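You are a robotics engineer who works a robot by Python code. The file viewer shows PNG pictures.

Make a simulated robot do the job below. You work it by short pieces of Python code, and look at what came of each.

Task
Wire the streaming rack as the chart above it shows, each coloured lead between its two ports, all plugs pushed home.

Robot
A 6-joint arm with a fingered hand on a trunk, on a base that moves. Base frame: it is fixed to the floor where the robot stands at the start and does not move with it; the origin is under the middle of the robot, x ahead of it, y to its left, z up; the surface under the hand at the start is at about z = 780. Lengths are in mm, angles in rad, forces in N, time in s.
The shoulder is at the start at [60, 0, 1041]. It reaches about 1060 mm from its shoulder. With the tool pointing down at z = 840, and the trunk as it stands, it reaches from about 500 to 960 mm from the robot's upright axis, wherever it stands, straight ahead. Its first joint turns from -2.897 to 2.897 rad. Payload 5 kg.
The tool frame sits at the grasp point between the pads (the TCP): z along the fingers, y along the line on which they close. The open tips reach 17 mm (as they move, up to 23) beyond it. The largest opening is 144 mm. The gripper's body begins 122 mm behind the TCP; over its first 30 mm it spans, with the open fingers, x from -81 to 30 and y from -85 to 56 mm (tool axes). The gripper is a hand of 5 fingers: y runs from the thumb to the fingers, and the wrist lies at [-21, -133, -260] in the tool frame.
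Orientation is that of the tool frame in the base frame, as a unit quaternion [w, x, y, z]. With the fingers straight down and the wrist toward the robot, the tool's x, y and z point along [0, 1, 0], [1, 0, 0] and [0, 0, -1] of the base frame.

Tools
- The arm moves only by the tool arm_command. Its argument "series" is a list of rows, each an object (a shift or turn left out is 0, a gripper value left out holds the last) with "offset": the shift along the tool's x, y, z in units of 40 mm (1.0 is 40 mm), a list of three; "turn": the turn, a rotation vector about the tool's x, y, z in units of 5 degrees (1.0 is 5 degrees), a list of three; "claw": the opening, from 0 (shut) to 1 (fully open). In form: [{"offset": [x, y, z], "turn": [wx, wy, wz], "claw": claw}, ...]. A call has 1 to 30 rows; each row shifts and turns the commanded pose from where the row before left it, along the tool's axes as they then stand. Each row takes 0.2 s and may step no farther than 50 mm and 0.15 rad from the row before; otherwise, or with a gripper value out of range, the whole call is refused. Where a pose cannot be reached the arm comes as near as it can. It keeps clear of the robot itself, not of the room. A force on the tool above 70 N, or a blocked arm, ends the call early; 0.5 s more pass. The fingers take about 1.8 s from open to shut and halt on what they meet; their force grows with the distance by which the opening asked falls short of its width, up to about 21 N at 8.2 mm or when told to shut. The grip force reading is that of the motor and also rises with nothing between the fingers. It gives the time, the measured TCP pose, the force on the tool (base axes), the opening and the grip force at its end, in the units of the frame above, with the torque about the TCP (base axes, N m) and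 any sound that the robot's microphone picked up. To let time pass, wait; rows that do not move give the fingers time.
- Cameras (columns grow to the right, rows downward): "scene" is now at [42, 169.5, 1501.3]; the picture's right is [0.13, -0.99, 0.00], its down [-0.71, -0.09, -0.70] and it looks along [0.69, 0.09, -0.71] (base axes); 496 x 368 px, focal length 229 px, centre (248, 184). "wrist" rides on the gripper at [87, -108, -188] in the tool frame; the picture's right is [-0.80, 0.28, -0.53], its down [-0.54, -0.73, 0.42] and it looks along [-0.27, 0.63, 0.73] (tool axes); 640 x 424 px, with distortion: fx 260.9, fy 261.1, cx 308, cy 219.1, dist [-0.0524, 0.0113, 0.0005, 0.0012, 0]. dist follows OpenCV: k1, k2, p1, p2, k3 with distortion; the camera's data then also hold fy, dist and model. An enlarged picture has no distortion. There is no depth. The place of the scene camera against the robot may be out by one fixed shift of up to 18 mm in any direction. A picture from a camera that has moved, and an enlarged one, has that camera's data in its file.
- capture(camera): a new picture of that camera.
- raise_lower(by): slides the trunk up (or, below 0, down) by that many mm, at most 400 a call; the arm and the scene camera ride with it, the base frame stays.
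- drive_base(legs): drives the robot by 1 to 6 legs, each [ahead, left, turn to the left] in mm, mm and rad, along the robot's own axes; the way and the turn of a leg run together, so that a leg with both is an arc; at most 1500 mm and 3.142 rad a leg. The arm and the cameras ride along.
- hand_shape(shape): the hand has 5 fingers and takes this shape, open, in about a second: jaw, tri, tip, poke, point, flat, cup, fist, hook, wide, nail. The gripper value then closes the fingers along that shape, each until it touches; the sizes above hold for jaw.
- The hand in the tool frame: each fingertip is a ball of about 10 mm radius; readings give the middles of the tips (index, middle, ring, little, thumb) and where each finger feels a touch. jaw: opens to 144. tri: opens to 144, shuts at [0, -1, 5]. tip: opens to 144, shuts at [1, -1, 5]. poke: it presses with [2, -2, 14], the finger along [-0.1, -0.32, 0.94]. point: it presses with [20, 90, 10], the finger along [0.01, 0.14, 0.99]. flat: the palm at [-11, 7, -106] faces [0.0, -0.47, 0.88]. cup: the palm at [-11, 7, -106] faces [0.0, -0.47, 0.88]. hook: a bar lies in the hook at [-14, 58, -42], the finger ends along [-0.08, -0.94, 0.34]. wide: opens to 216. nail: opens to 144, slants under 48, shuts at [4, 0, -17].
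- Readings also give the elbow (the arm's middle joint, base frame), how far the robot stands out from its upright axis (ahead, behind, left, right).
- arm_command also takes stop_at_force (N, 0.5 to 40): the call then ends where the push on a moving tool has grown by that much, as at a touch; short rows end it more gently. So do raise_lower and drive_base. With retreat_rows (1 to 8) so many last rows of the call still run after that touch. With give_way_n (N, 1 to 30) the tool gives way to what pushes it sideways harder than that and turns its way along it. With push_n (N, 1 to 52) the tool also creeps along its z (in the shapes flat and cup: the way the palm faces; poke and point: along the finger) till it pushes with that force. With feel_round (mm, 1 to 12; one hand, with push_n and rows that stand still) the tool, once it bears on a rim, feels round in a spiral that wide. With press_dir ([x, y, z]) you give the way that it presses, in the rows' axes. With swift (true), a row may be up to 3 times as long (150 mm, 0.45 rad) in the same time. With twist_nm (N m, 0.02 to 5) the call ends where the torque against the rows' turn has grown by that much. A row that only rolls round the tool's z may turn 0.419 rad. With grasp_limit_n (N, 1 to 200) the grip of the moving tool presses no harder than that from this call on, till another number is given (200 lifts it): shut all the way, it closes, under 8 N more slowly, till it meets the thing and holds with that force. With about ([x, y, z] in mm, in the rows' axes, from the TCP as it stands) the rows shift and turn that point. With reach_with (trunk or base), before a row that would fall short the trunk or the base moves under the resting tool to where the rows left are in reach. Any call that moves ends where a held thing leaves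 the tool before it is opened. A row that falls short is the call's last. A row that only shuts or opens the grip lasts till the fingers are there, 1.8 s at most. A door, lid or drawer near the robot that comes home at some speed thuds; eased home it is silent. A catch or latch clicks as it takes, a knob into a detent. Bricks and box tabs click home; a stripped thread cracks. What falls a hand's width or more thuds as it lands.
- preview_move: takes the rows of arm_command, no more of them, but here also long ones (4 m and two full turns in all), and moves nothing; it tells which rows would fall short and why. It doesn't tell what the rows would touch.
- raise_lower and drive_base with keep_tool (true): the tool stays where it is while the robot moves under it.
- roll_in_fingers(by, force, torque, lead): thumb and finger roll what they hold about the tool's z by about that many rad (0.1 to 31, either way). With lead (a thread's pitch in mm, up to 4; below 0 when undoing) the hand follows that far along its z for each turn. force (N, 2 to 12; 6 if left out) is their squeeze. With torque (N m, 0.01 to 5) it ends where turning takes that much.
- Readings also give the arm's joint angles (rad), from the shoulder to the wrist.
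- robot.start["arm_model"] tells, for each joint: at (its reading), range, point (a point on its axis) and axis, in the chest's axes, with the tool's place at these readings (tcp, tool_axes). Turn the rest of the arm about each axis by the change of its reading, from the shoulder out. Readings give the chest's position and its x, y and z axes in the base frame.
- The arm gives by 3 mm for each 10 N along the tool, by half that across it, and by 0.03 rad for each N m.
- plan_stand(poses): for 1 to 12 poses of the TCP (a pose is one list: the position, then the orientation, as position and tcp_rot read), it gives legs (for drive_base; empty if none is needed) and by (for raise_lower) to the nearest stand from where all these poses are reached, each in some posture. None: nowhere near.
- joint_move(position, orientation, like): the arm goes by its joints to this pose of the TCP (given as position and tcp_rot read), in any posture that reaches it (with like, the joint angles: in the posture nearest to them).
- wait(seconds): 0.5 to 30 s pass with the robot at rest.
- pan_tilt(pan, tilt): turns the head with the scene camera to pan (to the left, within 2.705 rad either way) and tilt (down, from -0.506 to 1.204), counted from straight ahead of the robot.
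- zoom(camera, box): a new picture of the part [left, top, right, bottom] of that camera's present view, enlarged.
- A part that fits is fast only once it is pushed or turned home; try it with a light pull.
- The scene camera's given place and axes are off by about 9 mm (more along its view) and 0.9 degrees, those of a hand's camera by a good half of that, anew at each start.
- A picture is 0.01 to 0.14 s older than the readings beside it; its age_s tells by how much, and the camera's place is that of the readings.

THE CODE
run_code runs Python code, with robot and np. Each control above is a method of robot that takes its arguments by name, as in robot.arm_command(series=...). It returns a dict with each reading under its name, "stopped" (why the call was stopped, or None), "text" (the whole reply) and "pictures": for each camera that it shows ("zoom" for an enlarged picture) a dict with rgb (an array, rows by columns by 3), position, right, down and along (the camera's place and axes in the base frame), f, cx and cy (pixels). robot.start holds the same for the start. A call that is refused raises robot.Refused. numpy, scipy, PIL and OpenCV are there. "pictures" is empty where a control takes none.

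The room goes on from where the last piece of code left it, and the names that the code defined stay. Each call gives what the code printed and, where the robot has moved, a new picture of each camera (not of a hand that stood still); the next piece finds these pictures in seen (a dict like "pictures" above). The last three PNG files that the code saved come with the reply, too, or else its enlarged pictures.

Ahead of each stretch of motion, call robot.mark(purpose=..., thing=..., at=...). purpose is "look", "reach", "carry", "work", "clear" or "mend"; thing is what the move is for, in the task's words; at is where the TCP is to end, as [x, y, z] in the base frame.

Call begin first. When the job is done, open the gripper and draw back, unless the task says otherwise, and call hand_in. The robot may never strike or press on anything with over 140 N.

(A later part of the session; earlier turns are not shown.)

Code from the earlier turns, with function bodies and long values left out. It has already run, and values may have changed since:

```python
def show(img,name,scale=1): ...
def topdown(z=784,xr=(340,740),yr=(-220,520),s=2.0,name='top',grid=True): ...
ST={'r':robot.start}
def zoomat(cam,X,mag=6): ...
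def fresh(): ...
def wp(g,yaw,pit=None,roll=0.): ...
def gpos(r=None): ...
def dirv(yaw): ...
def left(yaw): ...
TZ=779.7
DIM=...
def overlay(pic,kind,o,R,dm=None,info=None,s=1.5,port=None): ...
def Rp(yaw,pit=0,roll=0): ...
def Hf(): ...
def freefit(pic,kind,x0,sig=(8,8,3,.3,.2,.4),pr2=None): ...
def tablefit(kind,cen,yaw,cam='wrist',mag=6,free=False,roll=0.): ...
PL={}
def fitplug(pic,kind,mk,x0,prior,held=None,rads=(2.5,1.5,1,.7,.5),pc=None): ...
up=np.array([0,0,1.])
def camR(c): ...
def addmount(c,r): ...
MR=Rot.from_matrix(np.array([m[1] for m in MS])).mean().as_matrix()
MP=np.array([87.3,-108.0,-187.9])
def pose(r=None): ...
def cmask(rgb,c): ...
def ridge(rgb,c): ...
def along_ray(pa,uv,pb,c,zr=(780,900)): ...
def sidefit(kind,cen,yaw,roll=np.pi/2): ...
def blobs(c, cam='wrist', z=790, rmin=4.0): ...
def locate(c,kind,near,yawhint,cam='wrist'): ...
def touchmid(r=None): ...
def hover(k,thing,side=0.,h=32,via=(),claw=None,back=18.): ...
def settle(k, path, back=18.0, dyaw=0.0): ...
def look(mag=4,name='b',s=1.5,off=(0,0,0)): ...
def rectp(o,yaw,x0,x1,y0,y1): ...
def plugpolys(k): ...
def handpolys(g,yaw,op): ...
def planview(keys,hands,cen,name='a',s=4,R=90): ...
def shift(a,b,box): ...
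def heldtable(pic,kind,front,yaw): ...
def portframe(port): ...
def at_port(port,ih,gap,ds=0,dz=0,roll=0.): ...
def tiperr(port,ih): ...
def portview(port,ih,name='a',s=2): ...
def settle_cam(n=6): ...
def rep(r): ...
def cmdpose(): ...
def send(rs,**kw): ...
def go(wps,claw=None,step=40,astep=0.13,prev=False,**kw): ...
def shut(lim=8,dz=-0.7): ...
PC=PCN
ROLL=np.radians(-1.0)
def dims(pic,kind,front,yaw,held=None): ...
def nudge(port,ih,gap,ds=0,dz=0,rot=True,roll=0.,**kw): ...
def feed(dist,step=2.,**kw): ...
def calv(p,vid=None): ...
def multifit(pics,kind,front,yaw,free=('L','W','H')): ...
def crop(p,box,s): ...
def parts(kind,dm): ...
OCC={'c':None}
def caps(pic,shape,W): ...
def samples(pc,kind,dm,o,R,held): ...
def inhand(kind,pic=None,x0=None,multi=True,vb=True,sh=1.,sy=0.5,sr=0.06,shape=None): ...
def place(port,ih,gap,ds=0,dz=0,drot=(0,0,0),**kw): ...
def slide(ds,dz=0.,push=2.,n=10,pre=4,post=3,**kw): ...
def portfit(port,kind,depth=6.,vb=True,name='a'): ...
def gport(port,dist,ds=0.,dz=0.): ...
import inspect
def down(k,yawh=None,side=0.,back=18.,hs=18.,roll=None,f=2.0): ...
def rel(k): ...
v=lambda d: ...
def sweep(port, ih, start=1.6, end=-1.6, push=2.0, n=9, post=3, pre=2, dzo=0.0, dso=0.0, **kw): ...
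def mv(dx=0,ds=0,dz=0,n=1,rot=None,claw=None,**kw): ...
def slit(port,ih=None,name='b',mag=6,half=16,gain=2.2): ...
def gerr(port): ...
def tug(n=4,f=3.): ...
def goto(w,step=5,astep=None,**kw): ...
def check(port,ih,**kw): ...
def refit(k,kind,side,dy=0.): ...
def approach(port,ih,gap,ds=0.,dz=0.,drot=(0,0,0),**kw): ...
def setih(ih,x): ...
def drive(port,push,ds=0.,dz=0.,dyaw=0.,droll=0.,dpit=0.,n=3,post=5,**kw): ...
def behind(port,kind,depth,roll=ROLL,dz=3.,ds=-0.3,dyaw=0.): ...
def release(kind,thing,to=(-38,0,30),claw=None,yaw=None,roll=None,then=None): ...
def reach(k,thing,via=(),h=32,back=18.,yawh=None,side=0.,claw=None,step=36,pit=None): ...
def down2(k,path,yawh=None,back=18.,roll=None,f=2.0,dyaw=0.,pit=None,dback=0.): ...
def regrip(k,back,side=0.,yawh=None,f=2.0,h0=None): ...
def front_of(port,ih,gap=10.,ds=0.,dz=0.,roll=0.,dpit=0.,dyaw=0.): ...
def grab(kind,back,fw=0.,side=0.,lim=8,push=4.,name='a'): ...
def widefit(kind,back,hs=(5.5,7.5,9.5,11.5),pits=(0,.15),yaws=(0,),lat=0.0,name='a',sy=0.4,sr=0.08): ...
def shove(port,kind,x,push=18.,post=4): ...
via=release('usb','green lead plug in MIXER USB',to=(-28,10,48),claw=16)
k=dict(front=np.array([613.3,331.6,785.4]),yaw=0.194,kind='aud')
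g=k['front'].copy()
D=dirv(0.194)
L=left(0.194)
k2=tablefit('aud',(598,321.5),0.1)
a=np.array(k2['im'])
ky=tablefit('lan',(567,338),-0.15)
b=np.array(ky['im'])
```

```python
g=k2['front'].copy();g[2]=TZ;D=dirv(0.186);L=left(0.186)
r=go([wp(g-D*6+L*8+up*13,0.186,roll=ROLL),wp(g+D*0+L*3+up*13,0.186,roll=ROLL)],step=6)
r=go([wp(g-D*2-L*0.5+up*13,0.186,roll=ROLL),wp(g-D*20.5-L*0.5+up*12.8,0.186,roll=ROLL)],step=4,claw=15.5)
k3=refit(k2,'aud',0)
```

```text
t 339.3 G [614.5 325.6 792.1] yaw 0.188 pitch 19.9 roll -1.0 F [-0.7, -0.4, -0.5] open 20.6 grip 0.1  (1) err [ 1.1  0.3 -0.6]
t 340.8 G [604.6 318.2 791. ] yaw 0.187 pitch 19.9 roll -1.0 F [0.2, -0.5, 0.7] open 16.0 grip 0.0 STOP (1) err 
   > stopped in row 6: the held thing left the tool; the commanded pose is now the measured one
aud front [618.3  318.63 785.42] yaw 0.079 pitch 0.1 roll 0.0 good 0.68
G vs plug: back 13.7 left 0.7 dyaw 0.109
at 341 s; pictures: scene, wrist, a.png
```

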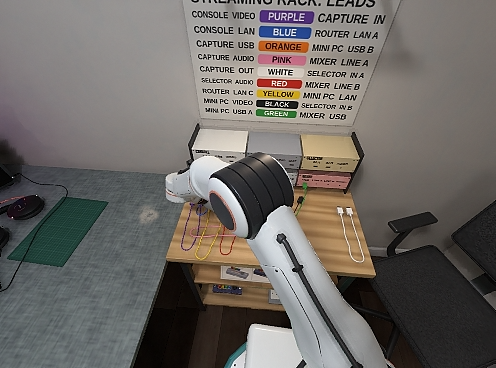

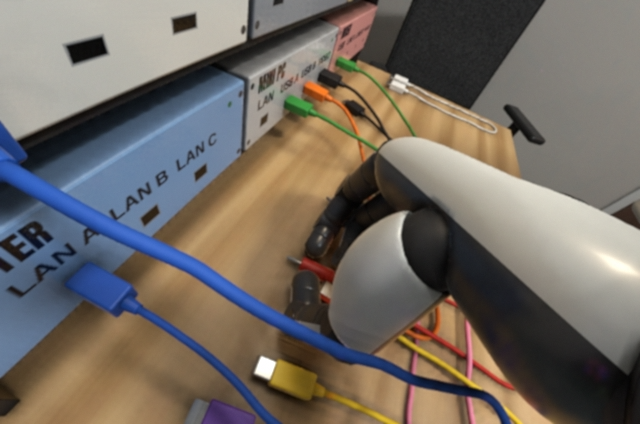

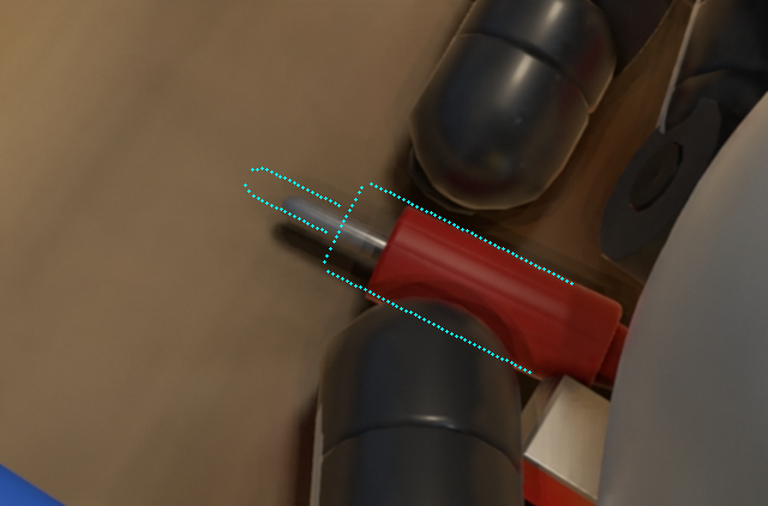

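```python
ST['cmd']=None;g0=gpos();D=dirv(0.1);L=left(0.1)
r=go([wp(g0-D*12+L*0.8+up*1.2,0.15,roll=ROLL)],step=4)
k3=refit(k2,'aud',0)
```

```text
t 342.3 G [593.6 319.6 791.8] yaw 0.150 pitch 20.1 roll -1.1 F [0.6, -0.5, 0.6] open 16.9 grip 0.1  (1) err [ 1.1  1.7 -0.4]
aud front [612.98 321.21 785.47] yaw 0.115 pitch 0.1 roll 0.0 good 0.94
G vs plug: back 19.4 left 0.6 dyaw 0.034
at 342 s; pictures: scene, wrist, a.png
```

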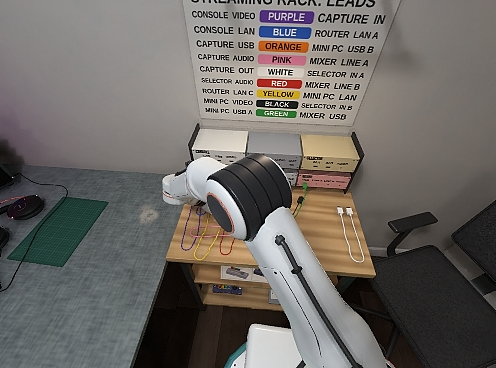

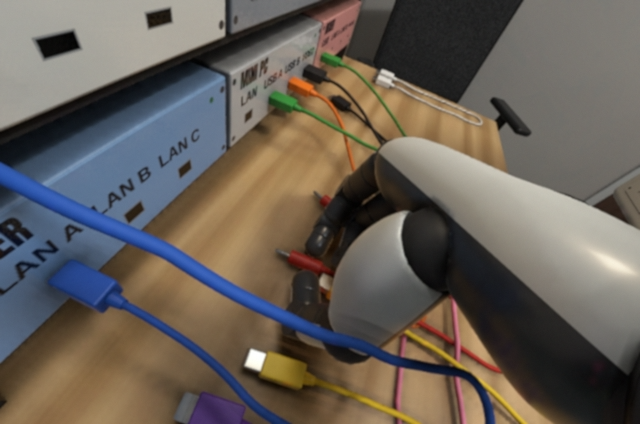

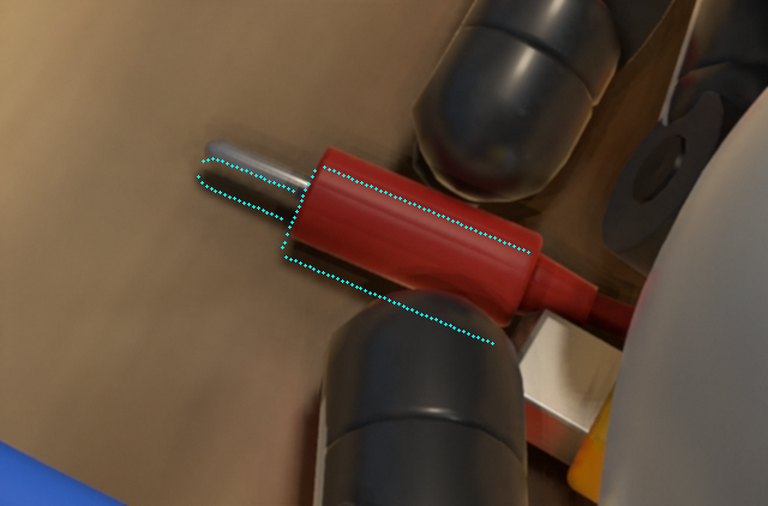

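```python
ih=grab('aud',19,fw=1.0,side=-1.5,lim=10)
```

```text
t 343.9 G [592.4 317.1 790.6] yaw 0.149 pitch 20.0 roll -1.1 F [0.7, 0.8, 1.5] open 8.9 grip 10.0  (1) err 
   > mean force: [0.01, 0.47, 3.34]
   > touch: [[4.3, 6.1, -15.5], -, -, -, [-0.6, -10.7, -14.1]]
height 10.9 [4.6, 12.0, -17.2] [3.4, -15.4, -18.4]
inhand [-17.57   0.86   4.91] deg [2.85 0.16 0.97] good 0.98
at 344 s; pictures: scene, wrist, a.png
```

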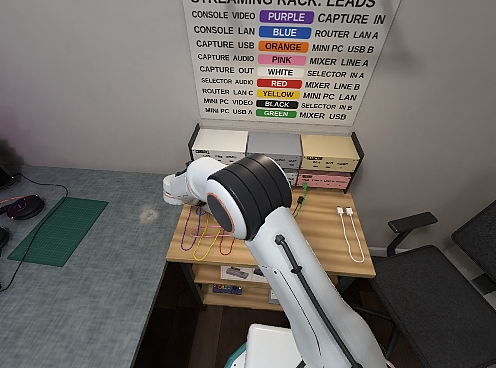

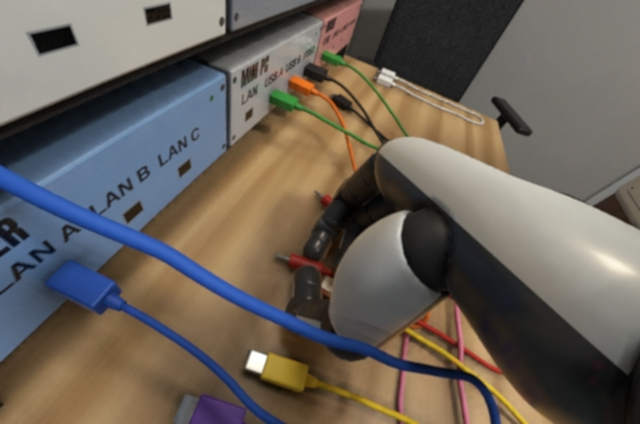

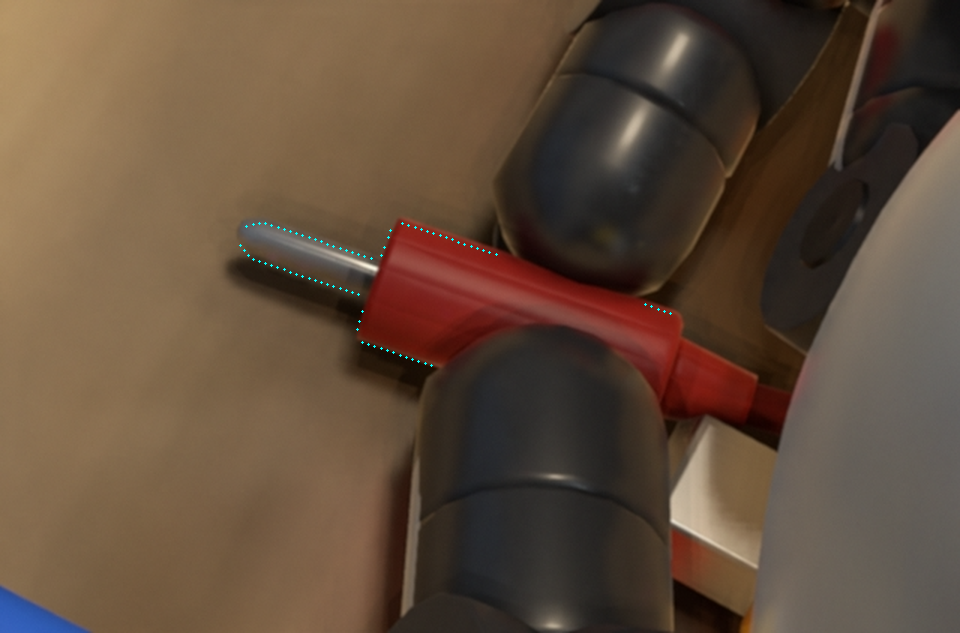

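```python
robot.mark(purpose='carry',thing='red lead plug, drawn out of the tangle to MIXER LINE B',at=[float(a) for a in front_of('mx_b',ih,8)[0]])
ST['cmd']=None;g0=gpos()
r=go([wp(g0+[2,-3,14],0.14,roll=ROLL),wp(g0+[8,-14,60],0.1,roll=ROLL)],step=10)
ih=widefit('aud',17.6,hs=(5,7,9),pits=(0,),lat=0.3,sr=0.002)
```

```text
t 346.0 G [602.6 303.3 848.3] yaw 0.104 pitch 20.2 roll -0.9 F [0.8, 0.6, -0.9] open 5.8 grip 4.2  (2) err [ 2.3  0.2 -2.2]
   > touch: [[3.7, 5.7, -13.6], -, -, -, [2.8, -6.1, -15.5]]
[-17.84   0.32   4.94] [ 0.  -1.7 -0. ] 1.00
[-17.83   0.44   5.27] [-0.1 -1.6 -0. ] 1.00
[-17.83   0.55   5.66] [-0.2 -1.2 -0. ] 1.00
at 347 s; pictures: scene, wrist, a.png
```

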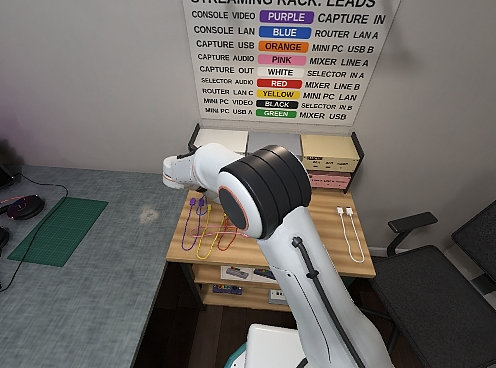

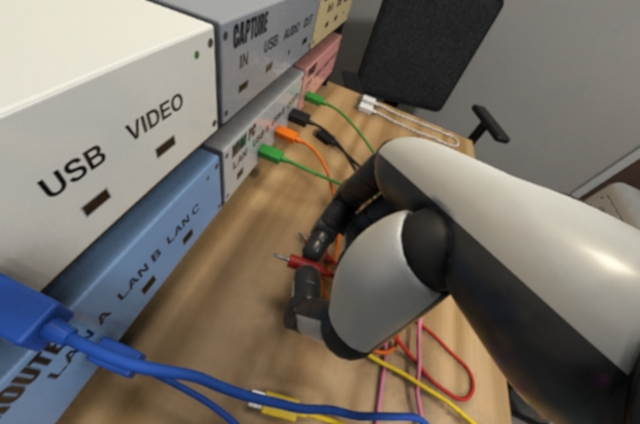

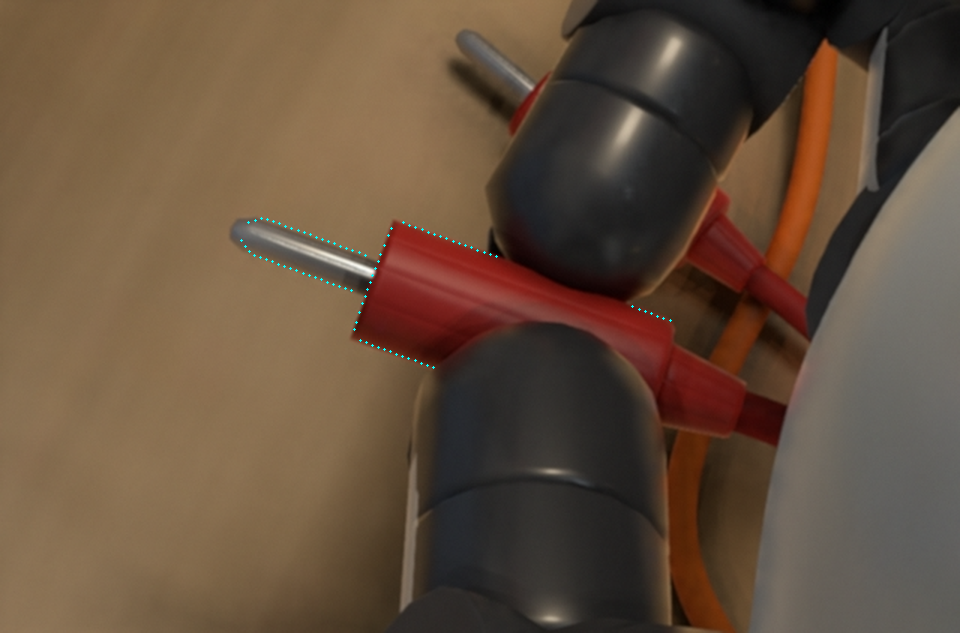

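```python
DIM['aud']['sl']=14.
r=go([wp([604,300,930],0.08,np.radians(30),roll=ROLL),wp([595,298,1005],0.05,np.radians(36),roll=ROLL)],step=20)
fresh();p=zoomat('wrist',np.array([490,300,790.]),3);show(p['rgb'],'a',1.5)
```

```text
t 349.0 G [ 598.7  300.8 1004.2] yaw 0.048 pitch 36.0 roll -1.2 F [0.1, -0.3, 0.1] open 5.2 grip 4.2  (1) err [ 3.7  2.7 -0.8]
   > touch: [[2.6, 5.0, -9.8], -, -, -, [2.9, -5.6, -9.8]]
at 349 s; pictures: scene, wrist, a.png
```

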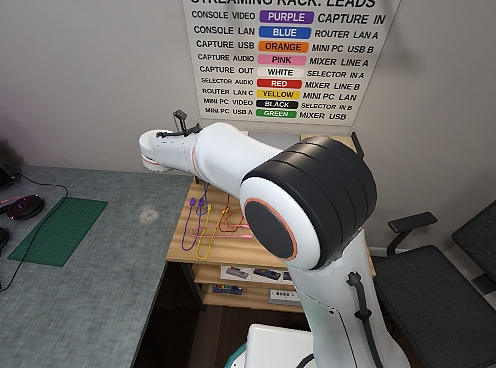

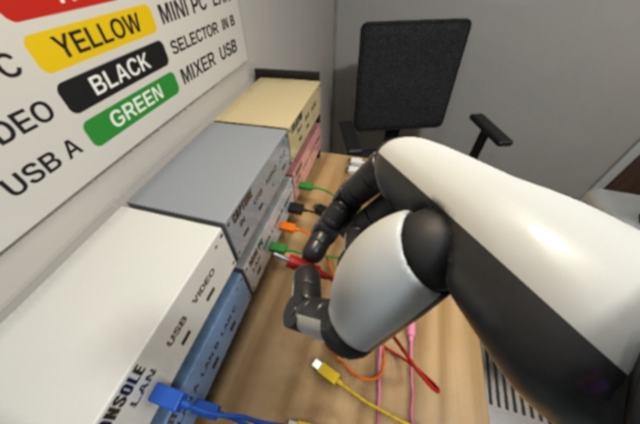

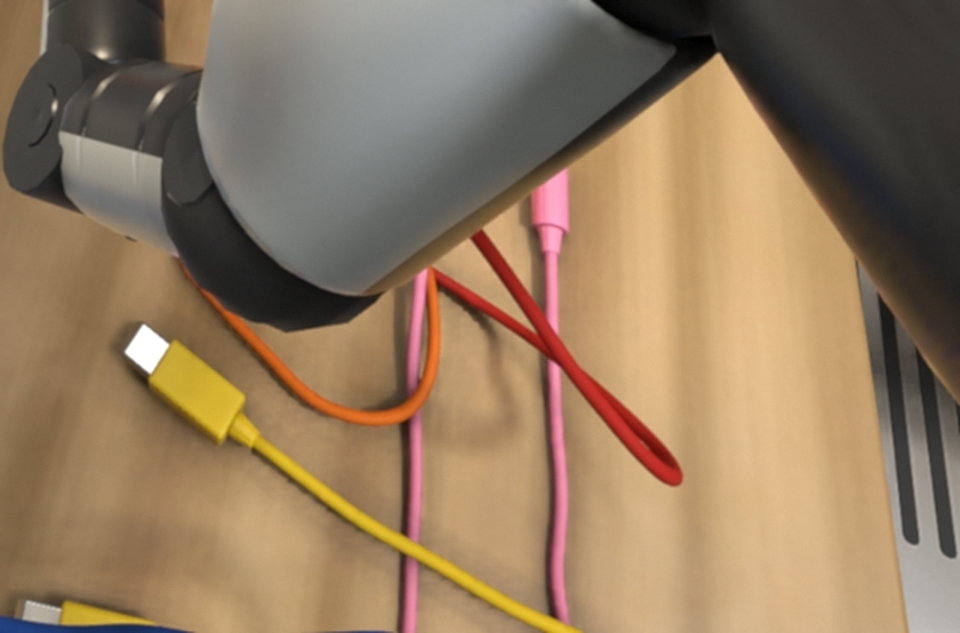

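```python
ih=widefit('aud',17.8,hs=(5,7,9),pits=(0,.15),lat=0.4,sr=0.002)
topdown(xr=(350,720),yr=(110,520),s=2.4,name='top');
```

```text
[-18.05   0.24   7.45] [-2.3  0.9  0. ] 0.99
[-18.     0.35   7.79] [-2.3  1.2  0. ] 0.98
[-17.95   0.24   7.45] [-1.8  1.8  0. ] 0.98
[-17.88   0.47   8.07] [-1.9  2.1 -0. ] 0.98
at 349 s; pictures: a.png, top.png
```

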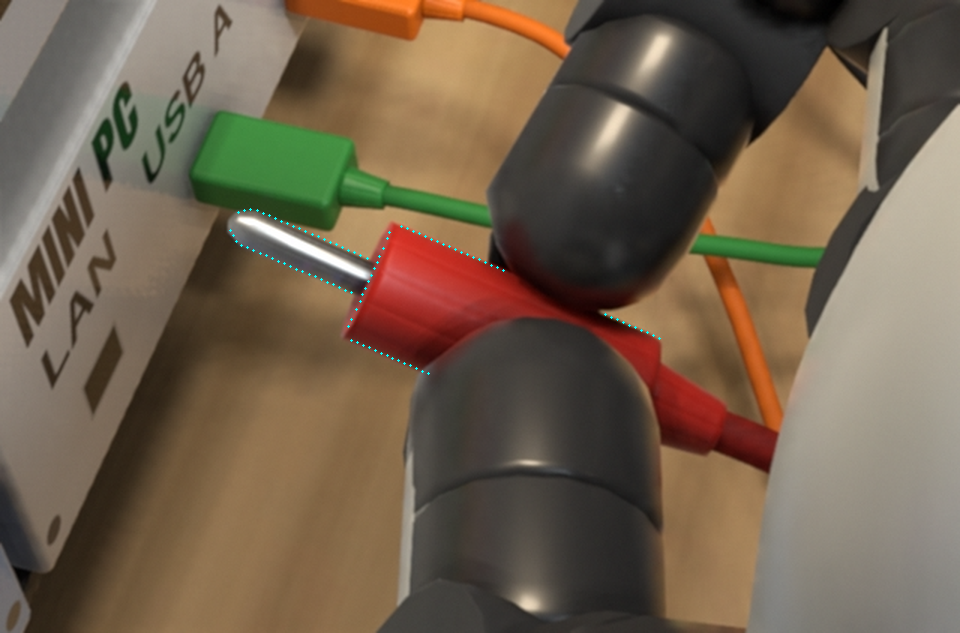

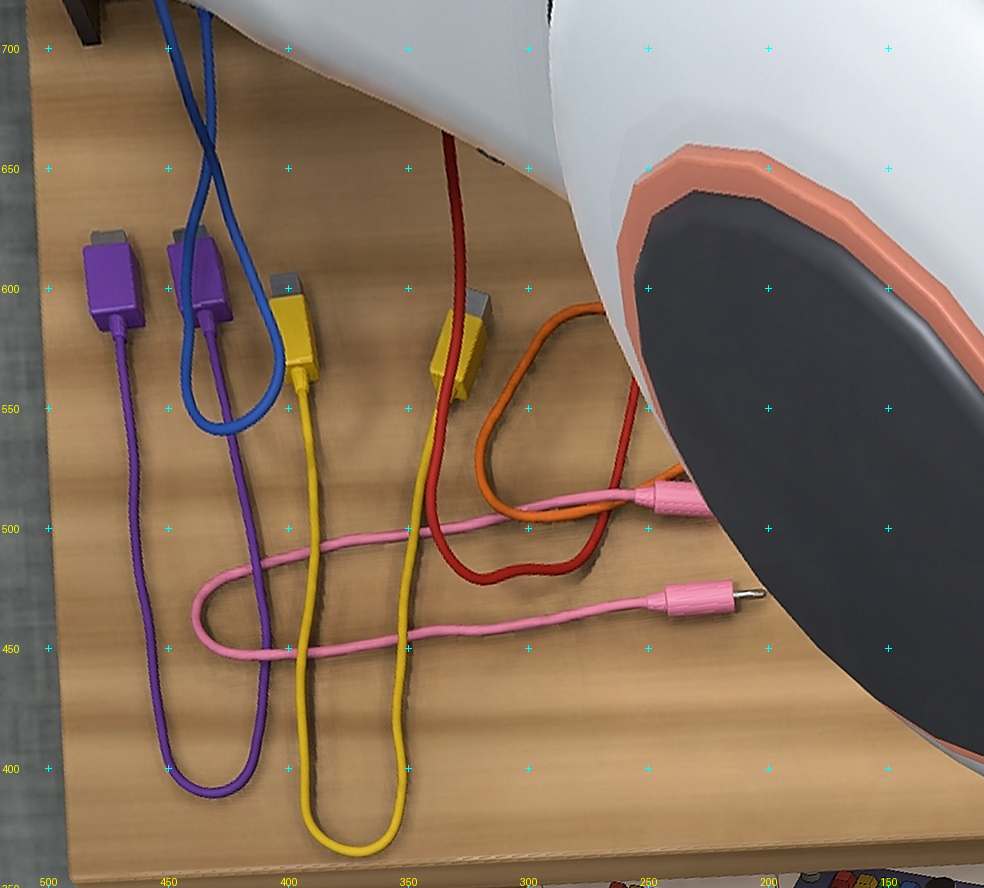

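```python
r=go([wp([510,290,1060],0.0,np.radians(42),roll=ROLL),wp([440,280,1125],0.0,np.radians(48),roll=ROLL)],step=20)
fresh();p=zoomat('wrist',np.array([490,280,800.]),3.5);show(p['rgb'],'a',1.5)
p=zoomat('scene',np.array([490,280,800.]),4);show(p['rgb'],'b',1.8)
```

```text
t 351.9 G [ 440.7  278.3 1125. ] yaw -0.002 pitch 48.0 roll -1.1 F [-1.1, 1.2, -0.2] open 4.5 grip 4.7  (1) err [ 0.7 -1.8 -0. ]
   > touch: [[2.1, 4.9, -9.6], -, -, -, [0.5, -6.1, -9.4]]
at 355 s; pictures: scene, wrist, a.png, b.png
```

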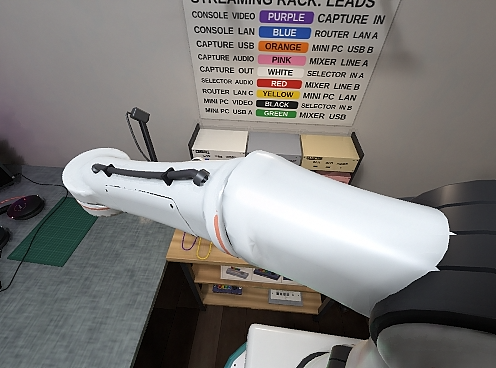

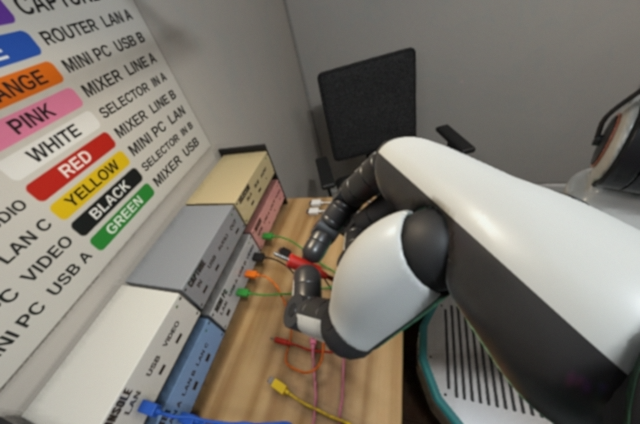

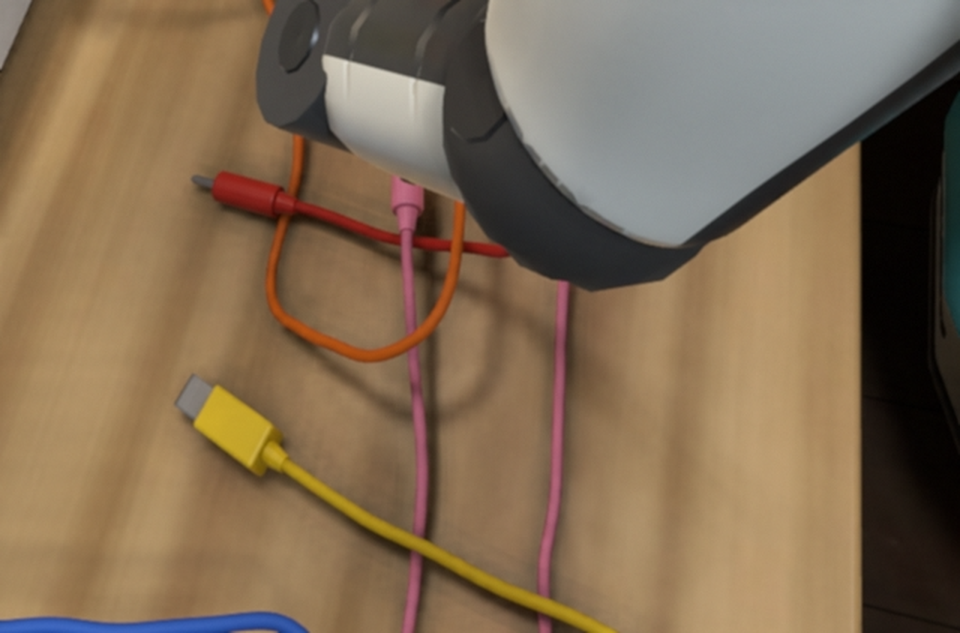

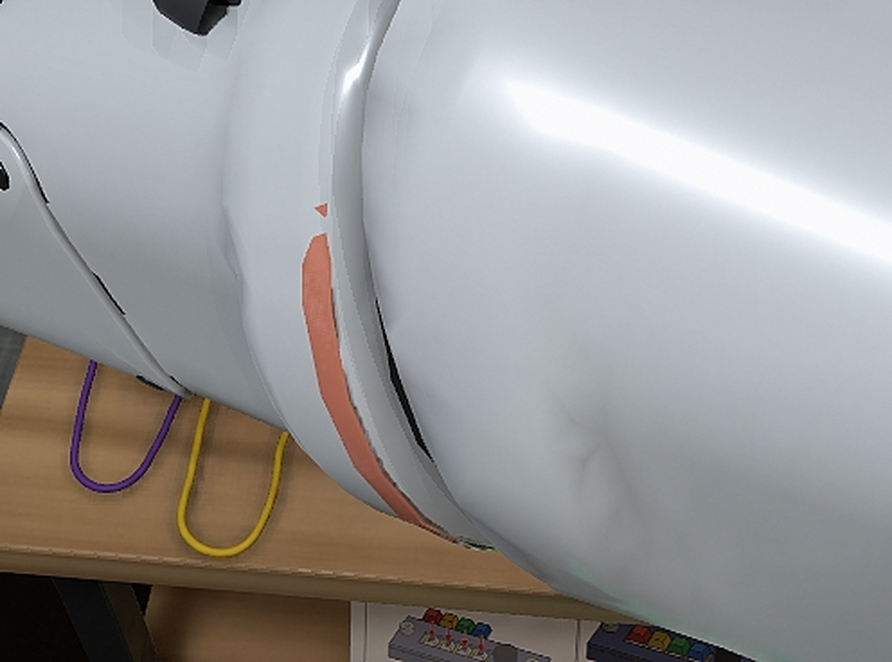

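```python
go([wp([350,280,1135],0.0,np.radians(48),roll=ROLL)],step=18,prev=True)
r=go([wp([350,280,1135],0.0,np.radians(48),roll=ROLL)],step=18)
fresh();p=zoomat('wrist',np.array([480,280,800.]),3.5);show(p['rgb'],'a',1.5)
```

```text
7 every row is in reach
t 361.2 G [ 353.2  279.6 1134.4] yaw -0.001 pitch 48.0 roll -1.1 F [-1.2, 0.9, -0.4] open 4.8 grip 4.3  (1) err [ 3.2 -0.4 -0.6]
   > touch: [[1.6, 4.7, -9.7], -, -, -, [-0.2, -6.3, -8.8]]
at 361 s; pictures: scene, wrist, a.png
```

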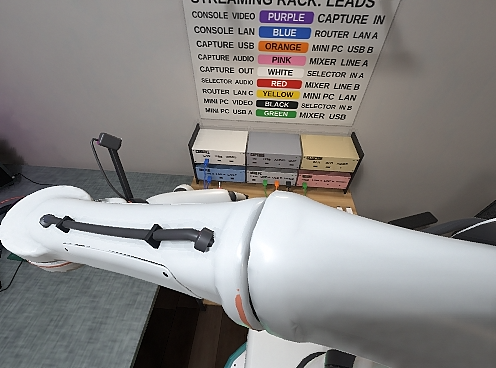

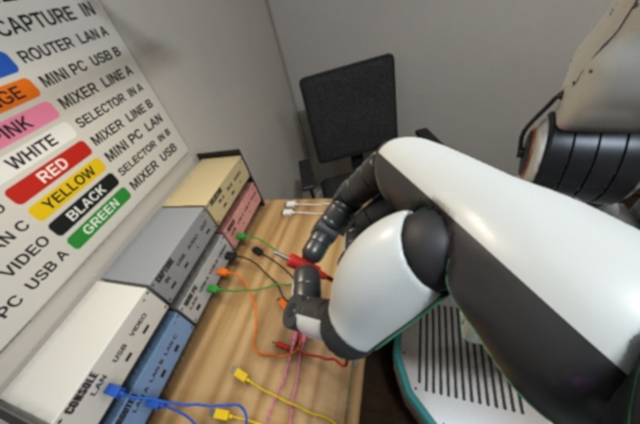

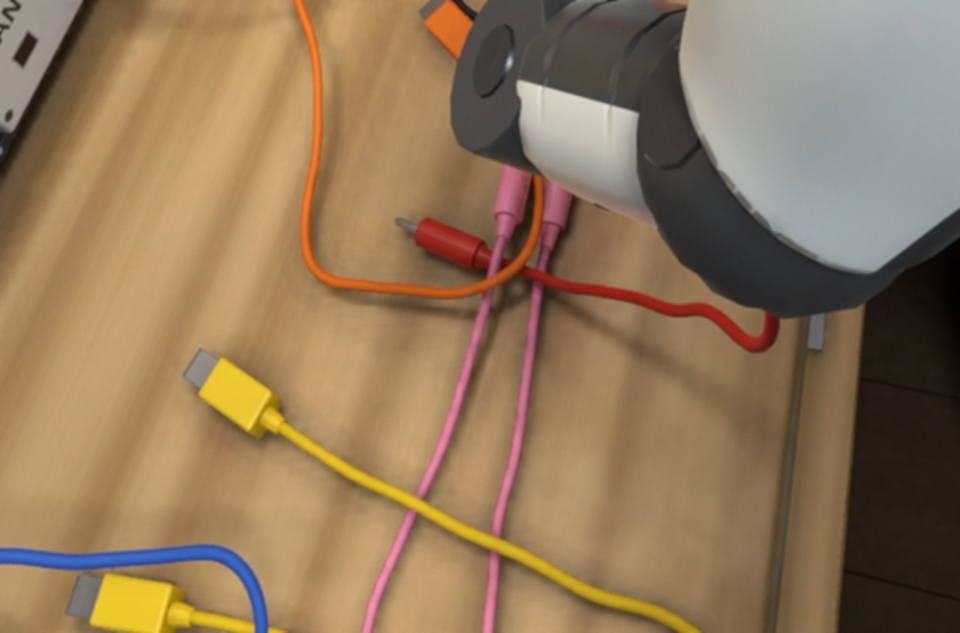

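```python
W=[wp([355,275,1190],0.0,np.radians(48),roll=ROLL),wp([385,262,1255],0.0,np.radians(48),roll=ROLL)]
go(W,step=20,prev=True)
r=go(W,step=20)
fresh();p=zoomat('wrist',np.array([450,270,810.]),4);show(p['rgb'],'a',1.5)
```

```text
8 every row is in reach
t 363.3 G [ 387.8  261.9 1254.3] yaw 0.000 pitch 48.2 roll -0.9 F [0.2, -0.8, -0.6] open 4.0 grip 4.3  (4) err [ 2.8 -0.  -0.6]
   > touch: [[2.6, 4.8, -10.0], -, -, -, [0.8, -5.3, -8.8]]
at 367 s; pictures: scene, wrist, a.png
```

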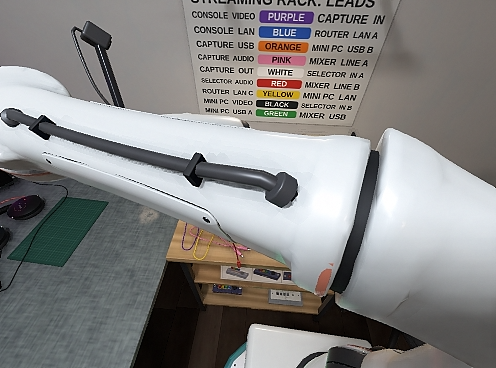

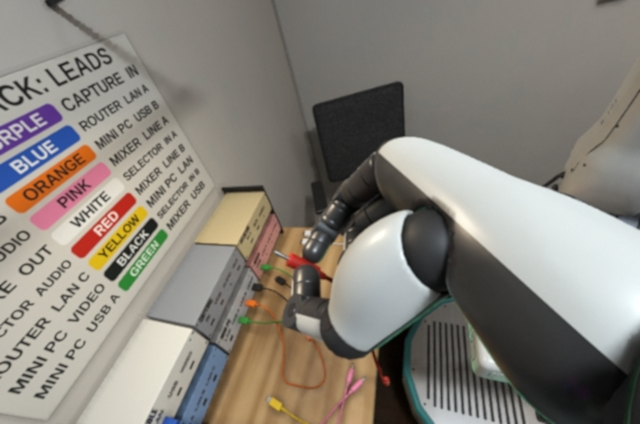

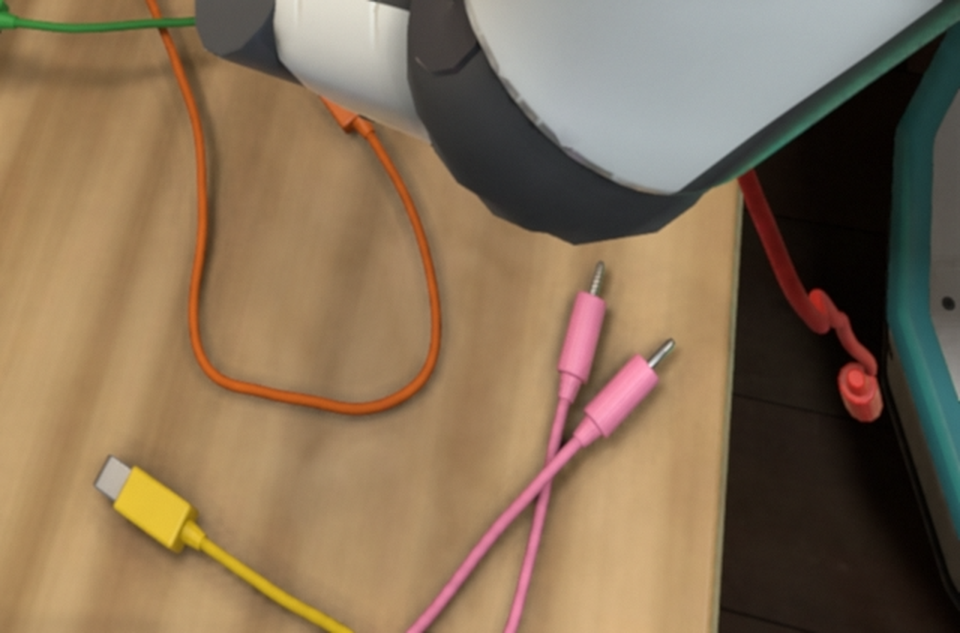

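```python
x=ih['x'].copy();x[2]=8.;x[3]=0;x[4]=0.03;ih=setih(ih,x);w=front_of('mx_b',ih,12,dz=3)
rd=np.radians
W1=[wp([470,150,1255],0.0,rd(48),roll=ROLL),wp([560,-62,1245],0.0,rd(48),roll=ROLL)]
W2=[wp([562,-55,1200],0.0,rd(48),roll=ROLL),wp([565,10,1125],0.0,rd(45),roll=ROLL),wp([580,75,1020],-0.1,rd(38),roll=ROLL),wp([630,10,905],-0.2,rd(26),roll=ROLL),wp([660,-62,858],-0.02,rd(21),roll=ROLL),w]
go(W1+W2,step=36,prev=True)
r=go(W1,step=30)
fresh();p=zoomat('wrist',np.array([480,-60,830.]),3);show(p['rgb'],'a',1.3)
```

```text
27 every row is in reach
t 374.1 G [ 560.2  -63.7 1244. ] yaw -0.001 pitch 48.2 roll -0.9 F [-0.6, 0.1, -0.1] open 3.9 grip 4.8  (2) err [ 0.3 -1.7 -1. ]
   > touch: [[0.4, 5.0, -9.3], -, -, -, [0.9, -6.8, -8.5]]
at 377 s; pictures: scene, wrist, a.png
```

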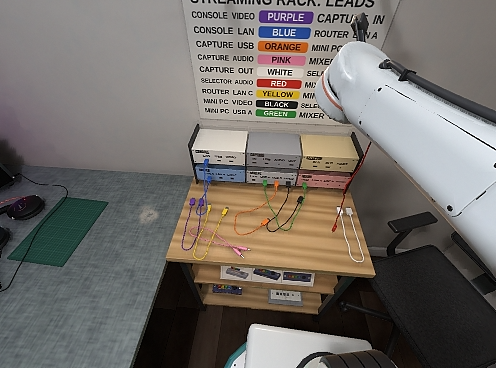

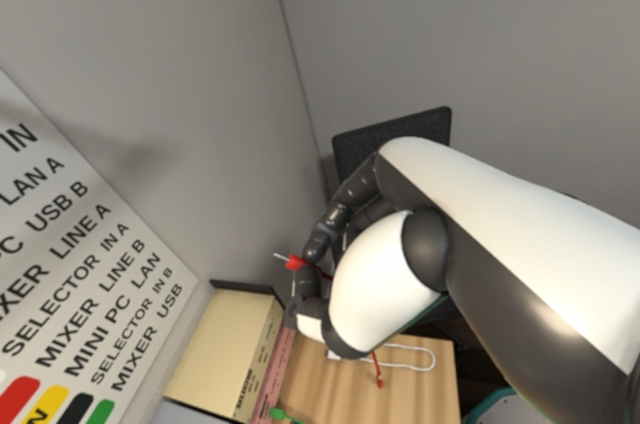

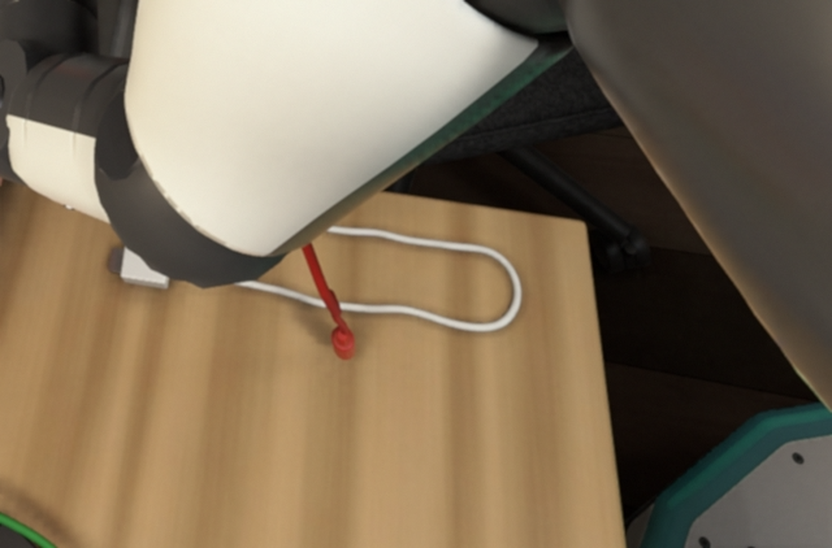

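```python
W2[0]=wp([560,-38,1205],0.0,rd(48),roll=ROLL);W2[1]=wp([563,25,1128],0.0,rd(45),roll=ROLL)
r=go(W2,step=28)
ih=widefit('aud',17.8,hs=(7,9),pits=(0,.15),lat=0.4,sr=0.002);tiperr('mx_b',ih)
topdown();
```

```text
t 385.5 G [684.3 -75.6 840.9] yaw 0.050 pitch 20.0 roll -0.6 F [-0.7, -0.5, -0.7] open 3.0 grip 4.4  (1) err [ 2.3  0.6 -2.4]
   > touch: [[3.5, 4.9, -11.2], -, -, -, [1.2, -5.8, -8.2]]
[-17.88   0.35   8.21] [-3.9  2.9  0. ] 0.98
[-17.9    0.46   8.49] [-4.2  2.5 -0. ] 0.97
[-18.34   0.46   8.54] [-5.1  1.1 -0. ] 0.97
[-17.91   0.35   8.17] [-4.1  2.3  0. ] 0.97
tip vs port (in, left, up) [-9.75 -2.46 -0.36] angles [-3.79  2.94 -0.63]
at 386 s; pictures: scene, wrist, a.png, top.png
```

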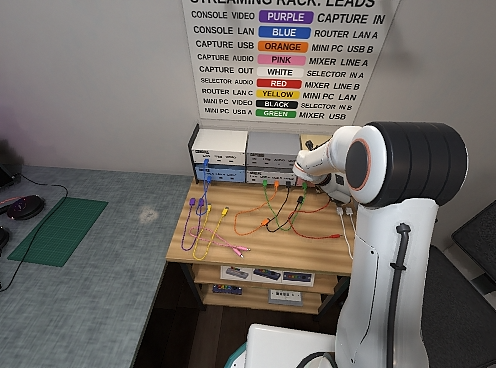

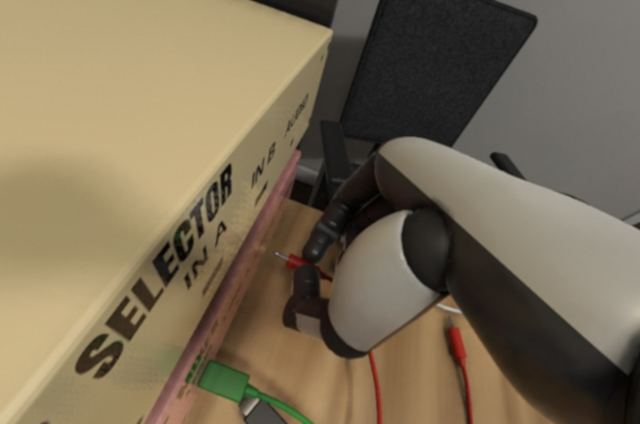

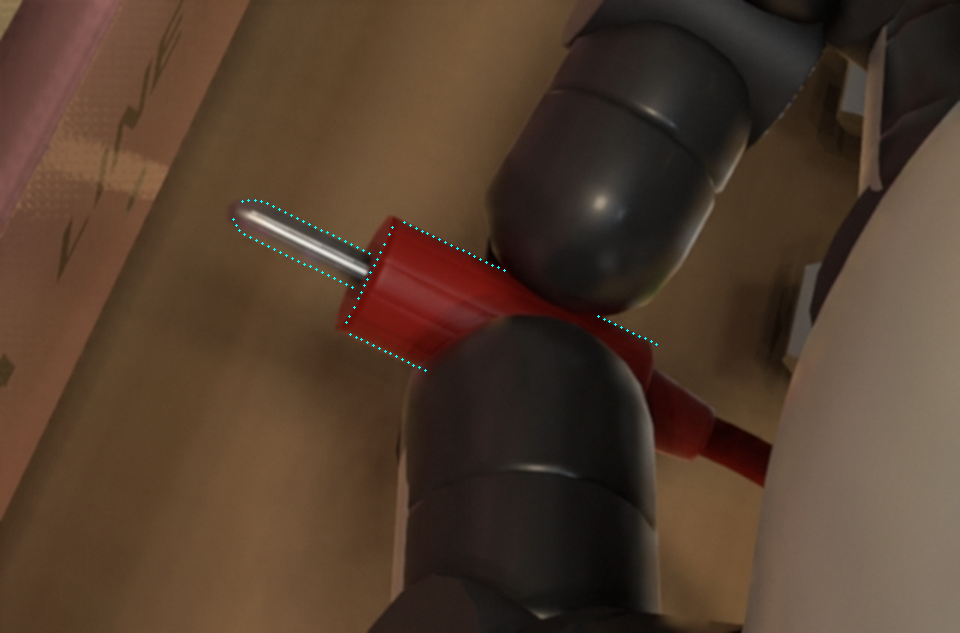

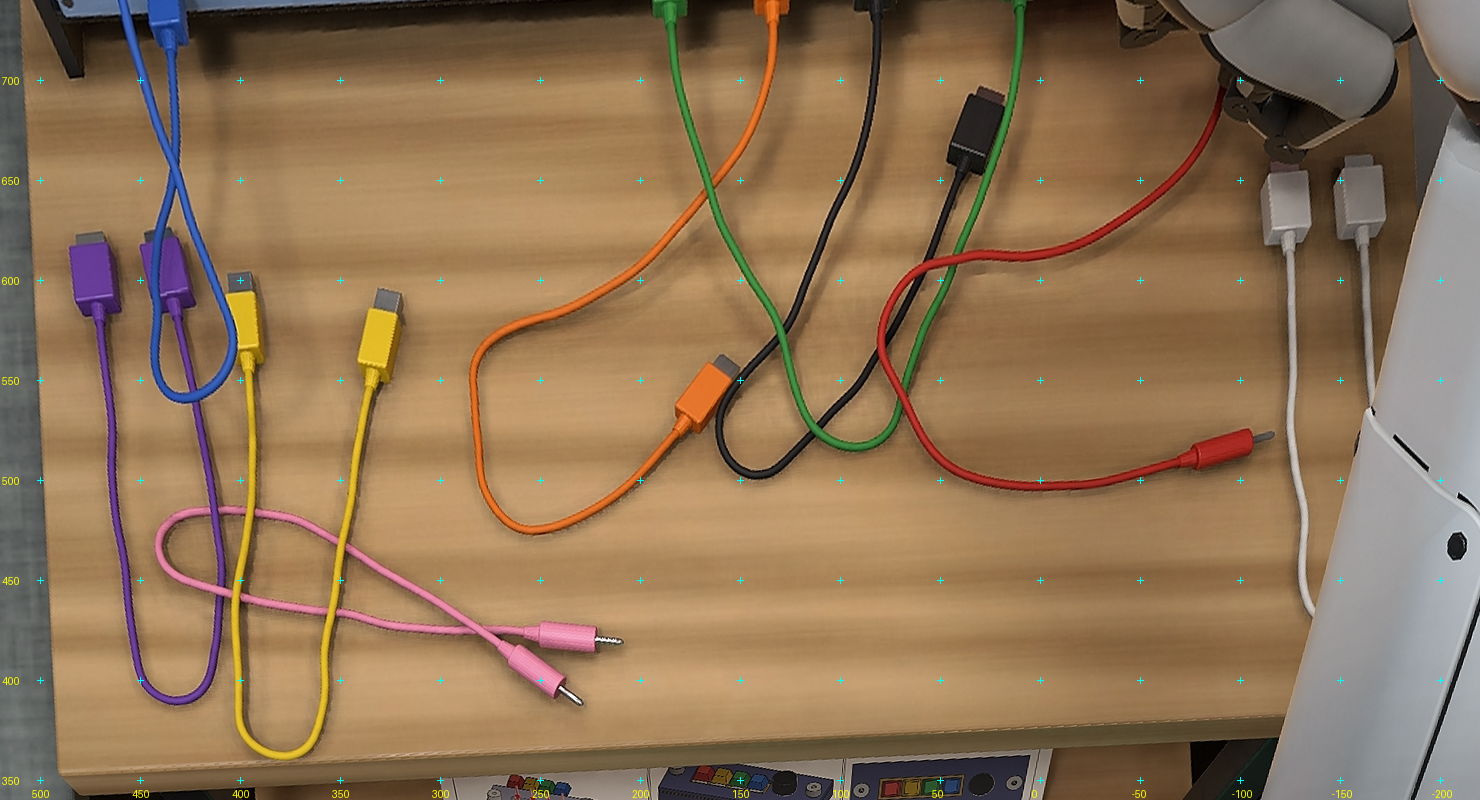

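```python
import re
names=set(re.findall(r'([A-Za-z_]\w*)\(',inspect.getsource(fitplug)))
def audfit(back,hs=(6.5,8.5),tilts=(0,.1,.2,.3),name='a',lat=0.4):
    fresh();pic=zoomat('wrist',gpos()+pose()[1]@Hf()@[8,0,-5],6);res=[]
    Rt=camR(pic)@MR.T;p=pic['position']-Rt@MP;H=Hf();dm=dict(DIM['aud'],r=0.25)
    OCC['c']=caps(pic,'nail',dm['W']-1)
    def loc(x):
        R=H@Rp(x[3],x[4],0);return PC-R@x[:3],R
    def mk(x):
        o,R=loc(x);return p+Rt@o,Rt@R,dm
    for h in hs:
        for t in tilts:
            for ro in (0,-.07):
                x0=np.array([-back,lat,h,0.46*t+0.89*ro,0.89*t-0.46*ro])
                x,inf=fitplug(pic,'aud',mk,x0,lambda x:np.array([(x[0]+back)/8,(x[1]-lat)/.3,(x[2]-h)/3,x[3]/.3,x[4]/.6]),held=lambda x:x[0],rads=(2,1.2,.8,.5,.4))
                res.append((float((np.exp(-(inf['e']/0.15)**2)*inf['w']).mean()),x,inf))
    res.sort(key=lambda t:-t[0])
    for s,x,inf in res[:5]: print('%.3f'%s,np.round(x[:3],2),np.round(np.degrees(x[3:]),1))
    s,x,inf=res[0];o,R=loc(x);im=overlay(pic,'aud',*mk(x),inf);show(np.array(im),name,1.0)
    return dict(x=np.r_[x,0],o=o,R=R,kind='aud',im=im,good=s)
ih=audfit(17.9);tiperr('mx_b',ih);slit('mx_b',gain=1.8,half=14)
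```

```text
0.771 [-19.85   0.44   8.37] [-8.2 -4.8]
0.758 [-19.75   0.4    8.31] [-7.7 -4.1]
0.748 [-19.86   0.4    8.32] [-8.3 -5. ]
0.748 [-19.78   0.4    8.34] [-8.  -4.4]
0.743 [-19.71   0.44   8.4 ] [-7.3 -3.3]
tip vs port (in, left, up) [-9.28 -5.11 -4.92] angles [-8.15 -4.72 -0.62]
px/mm 32.35888459570965
at 386 s; pictures: a.png, b.png
```

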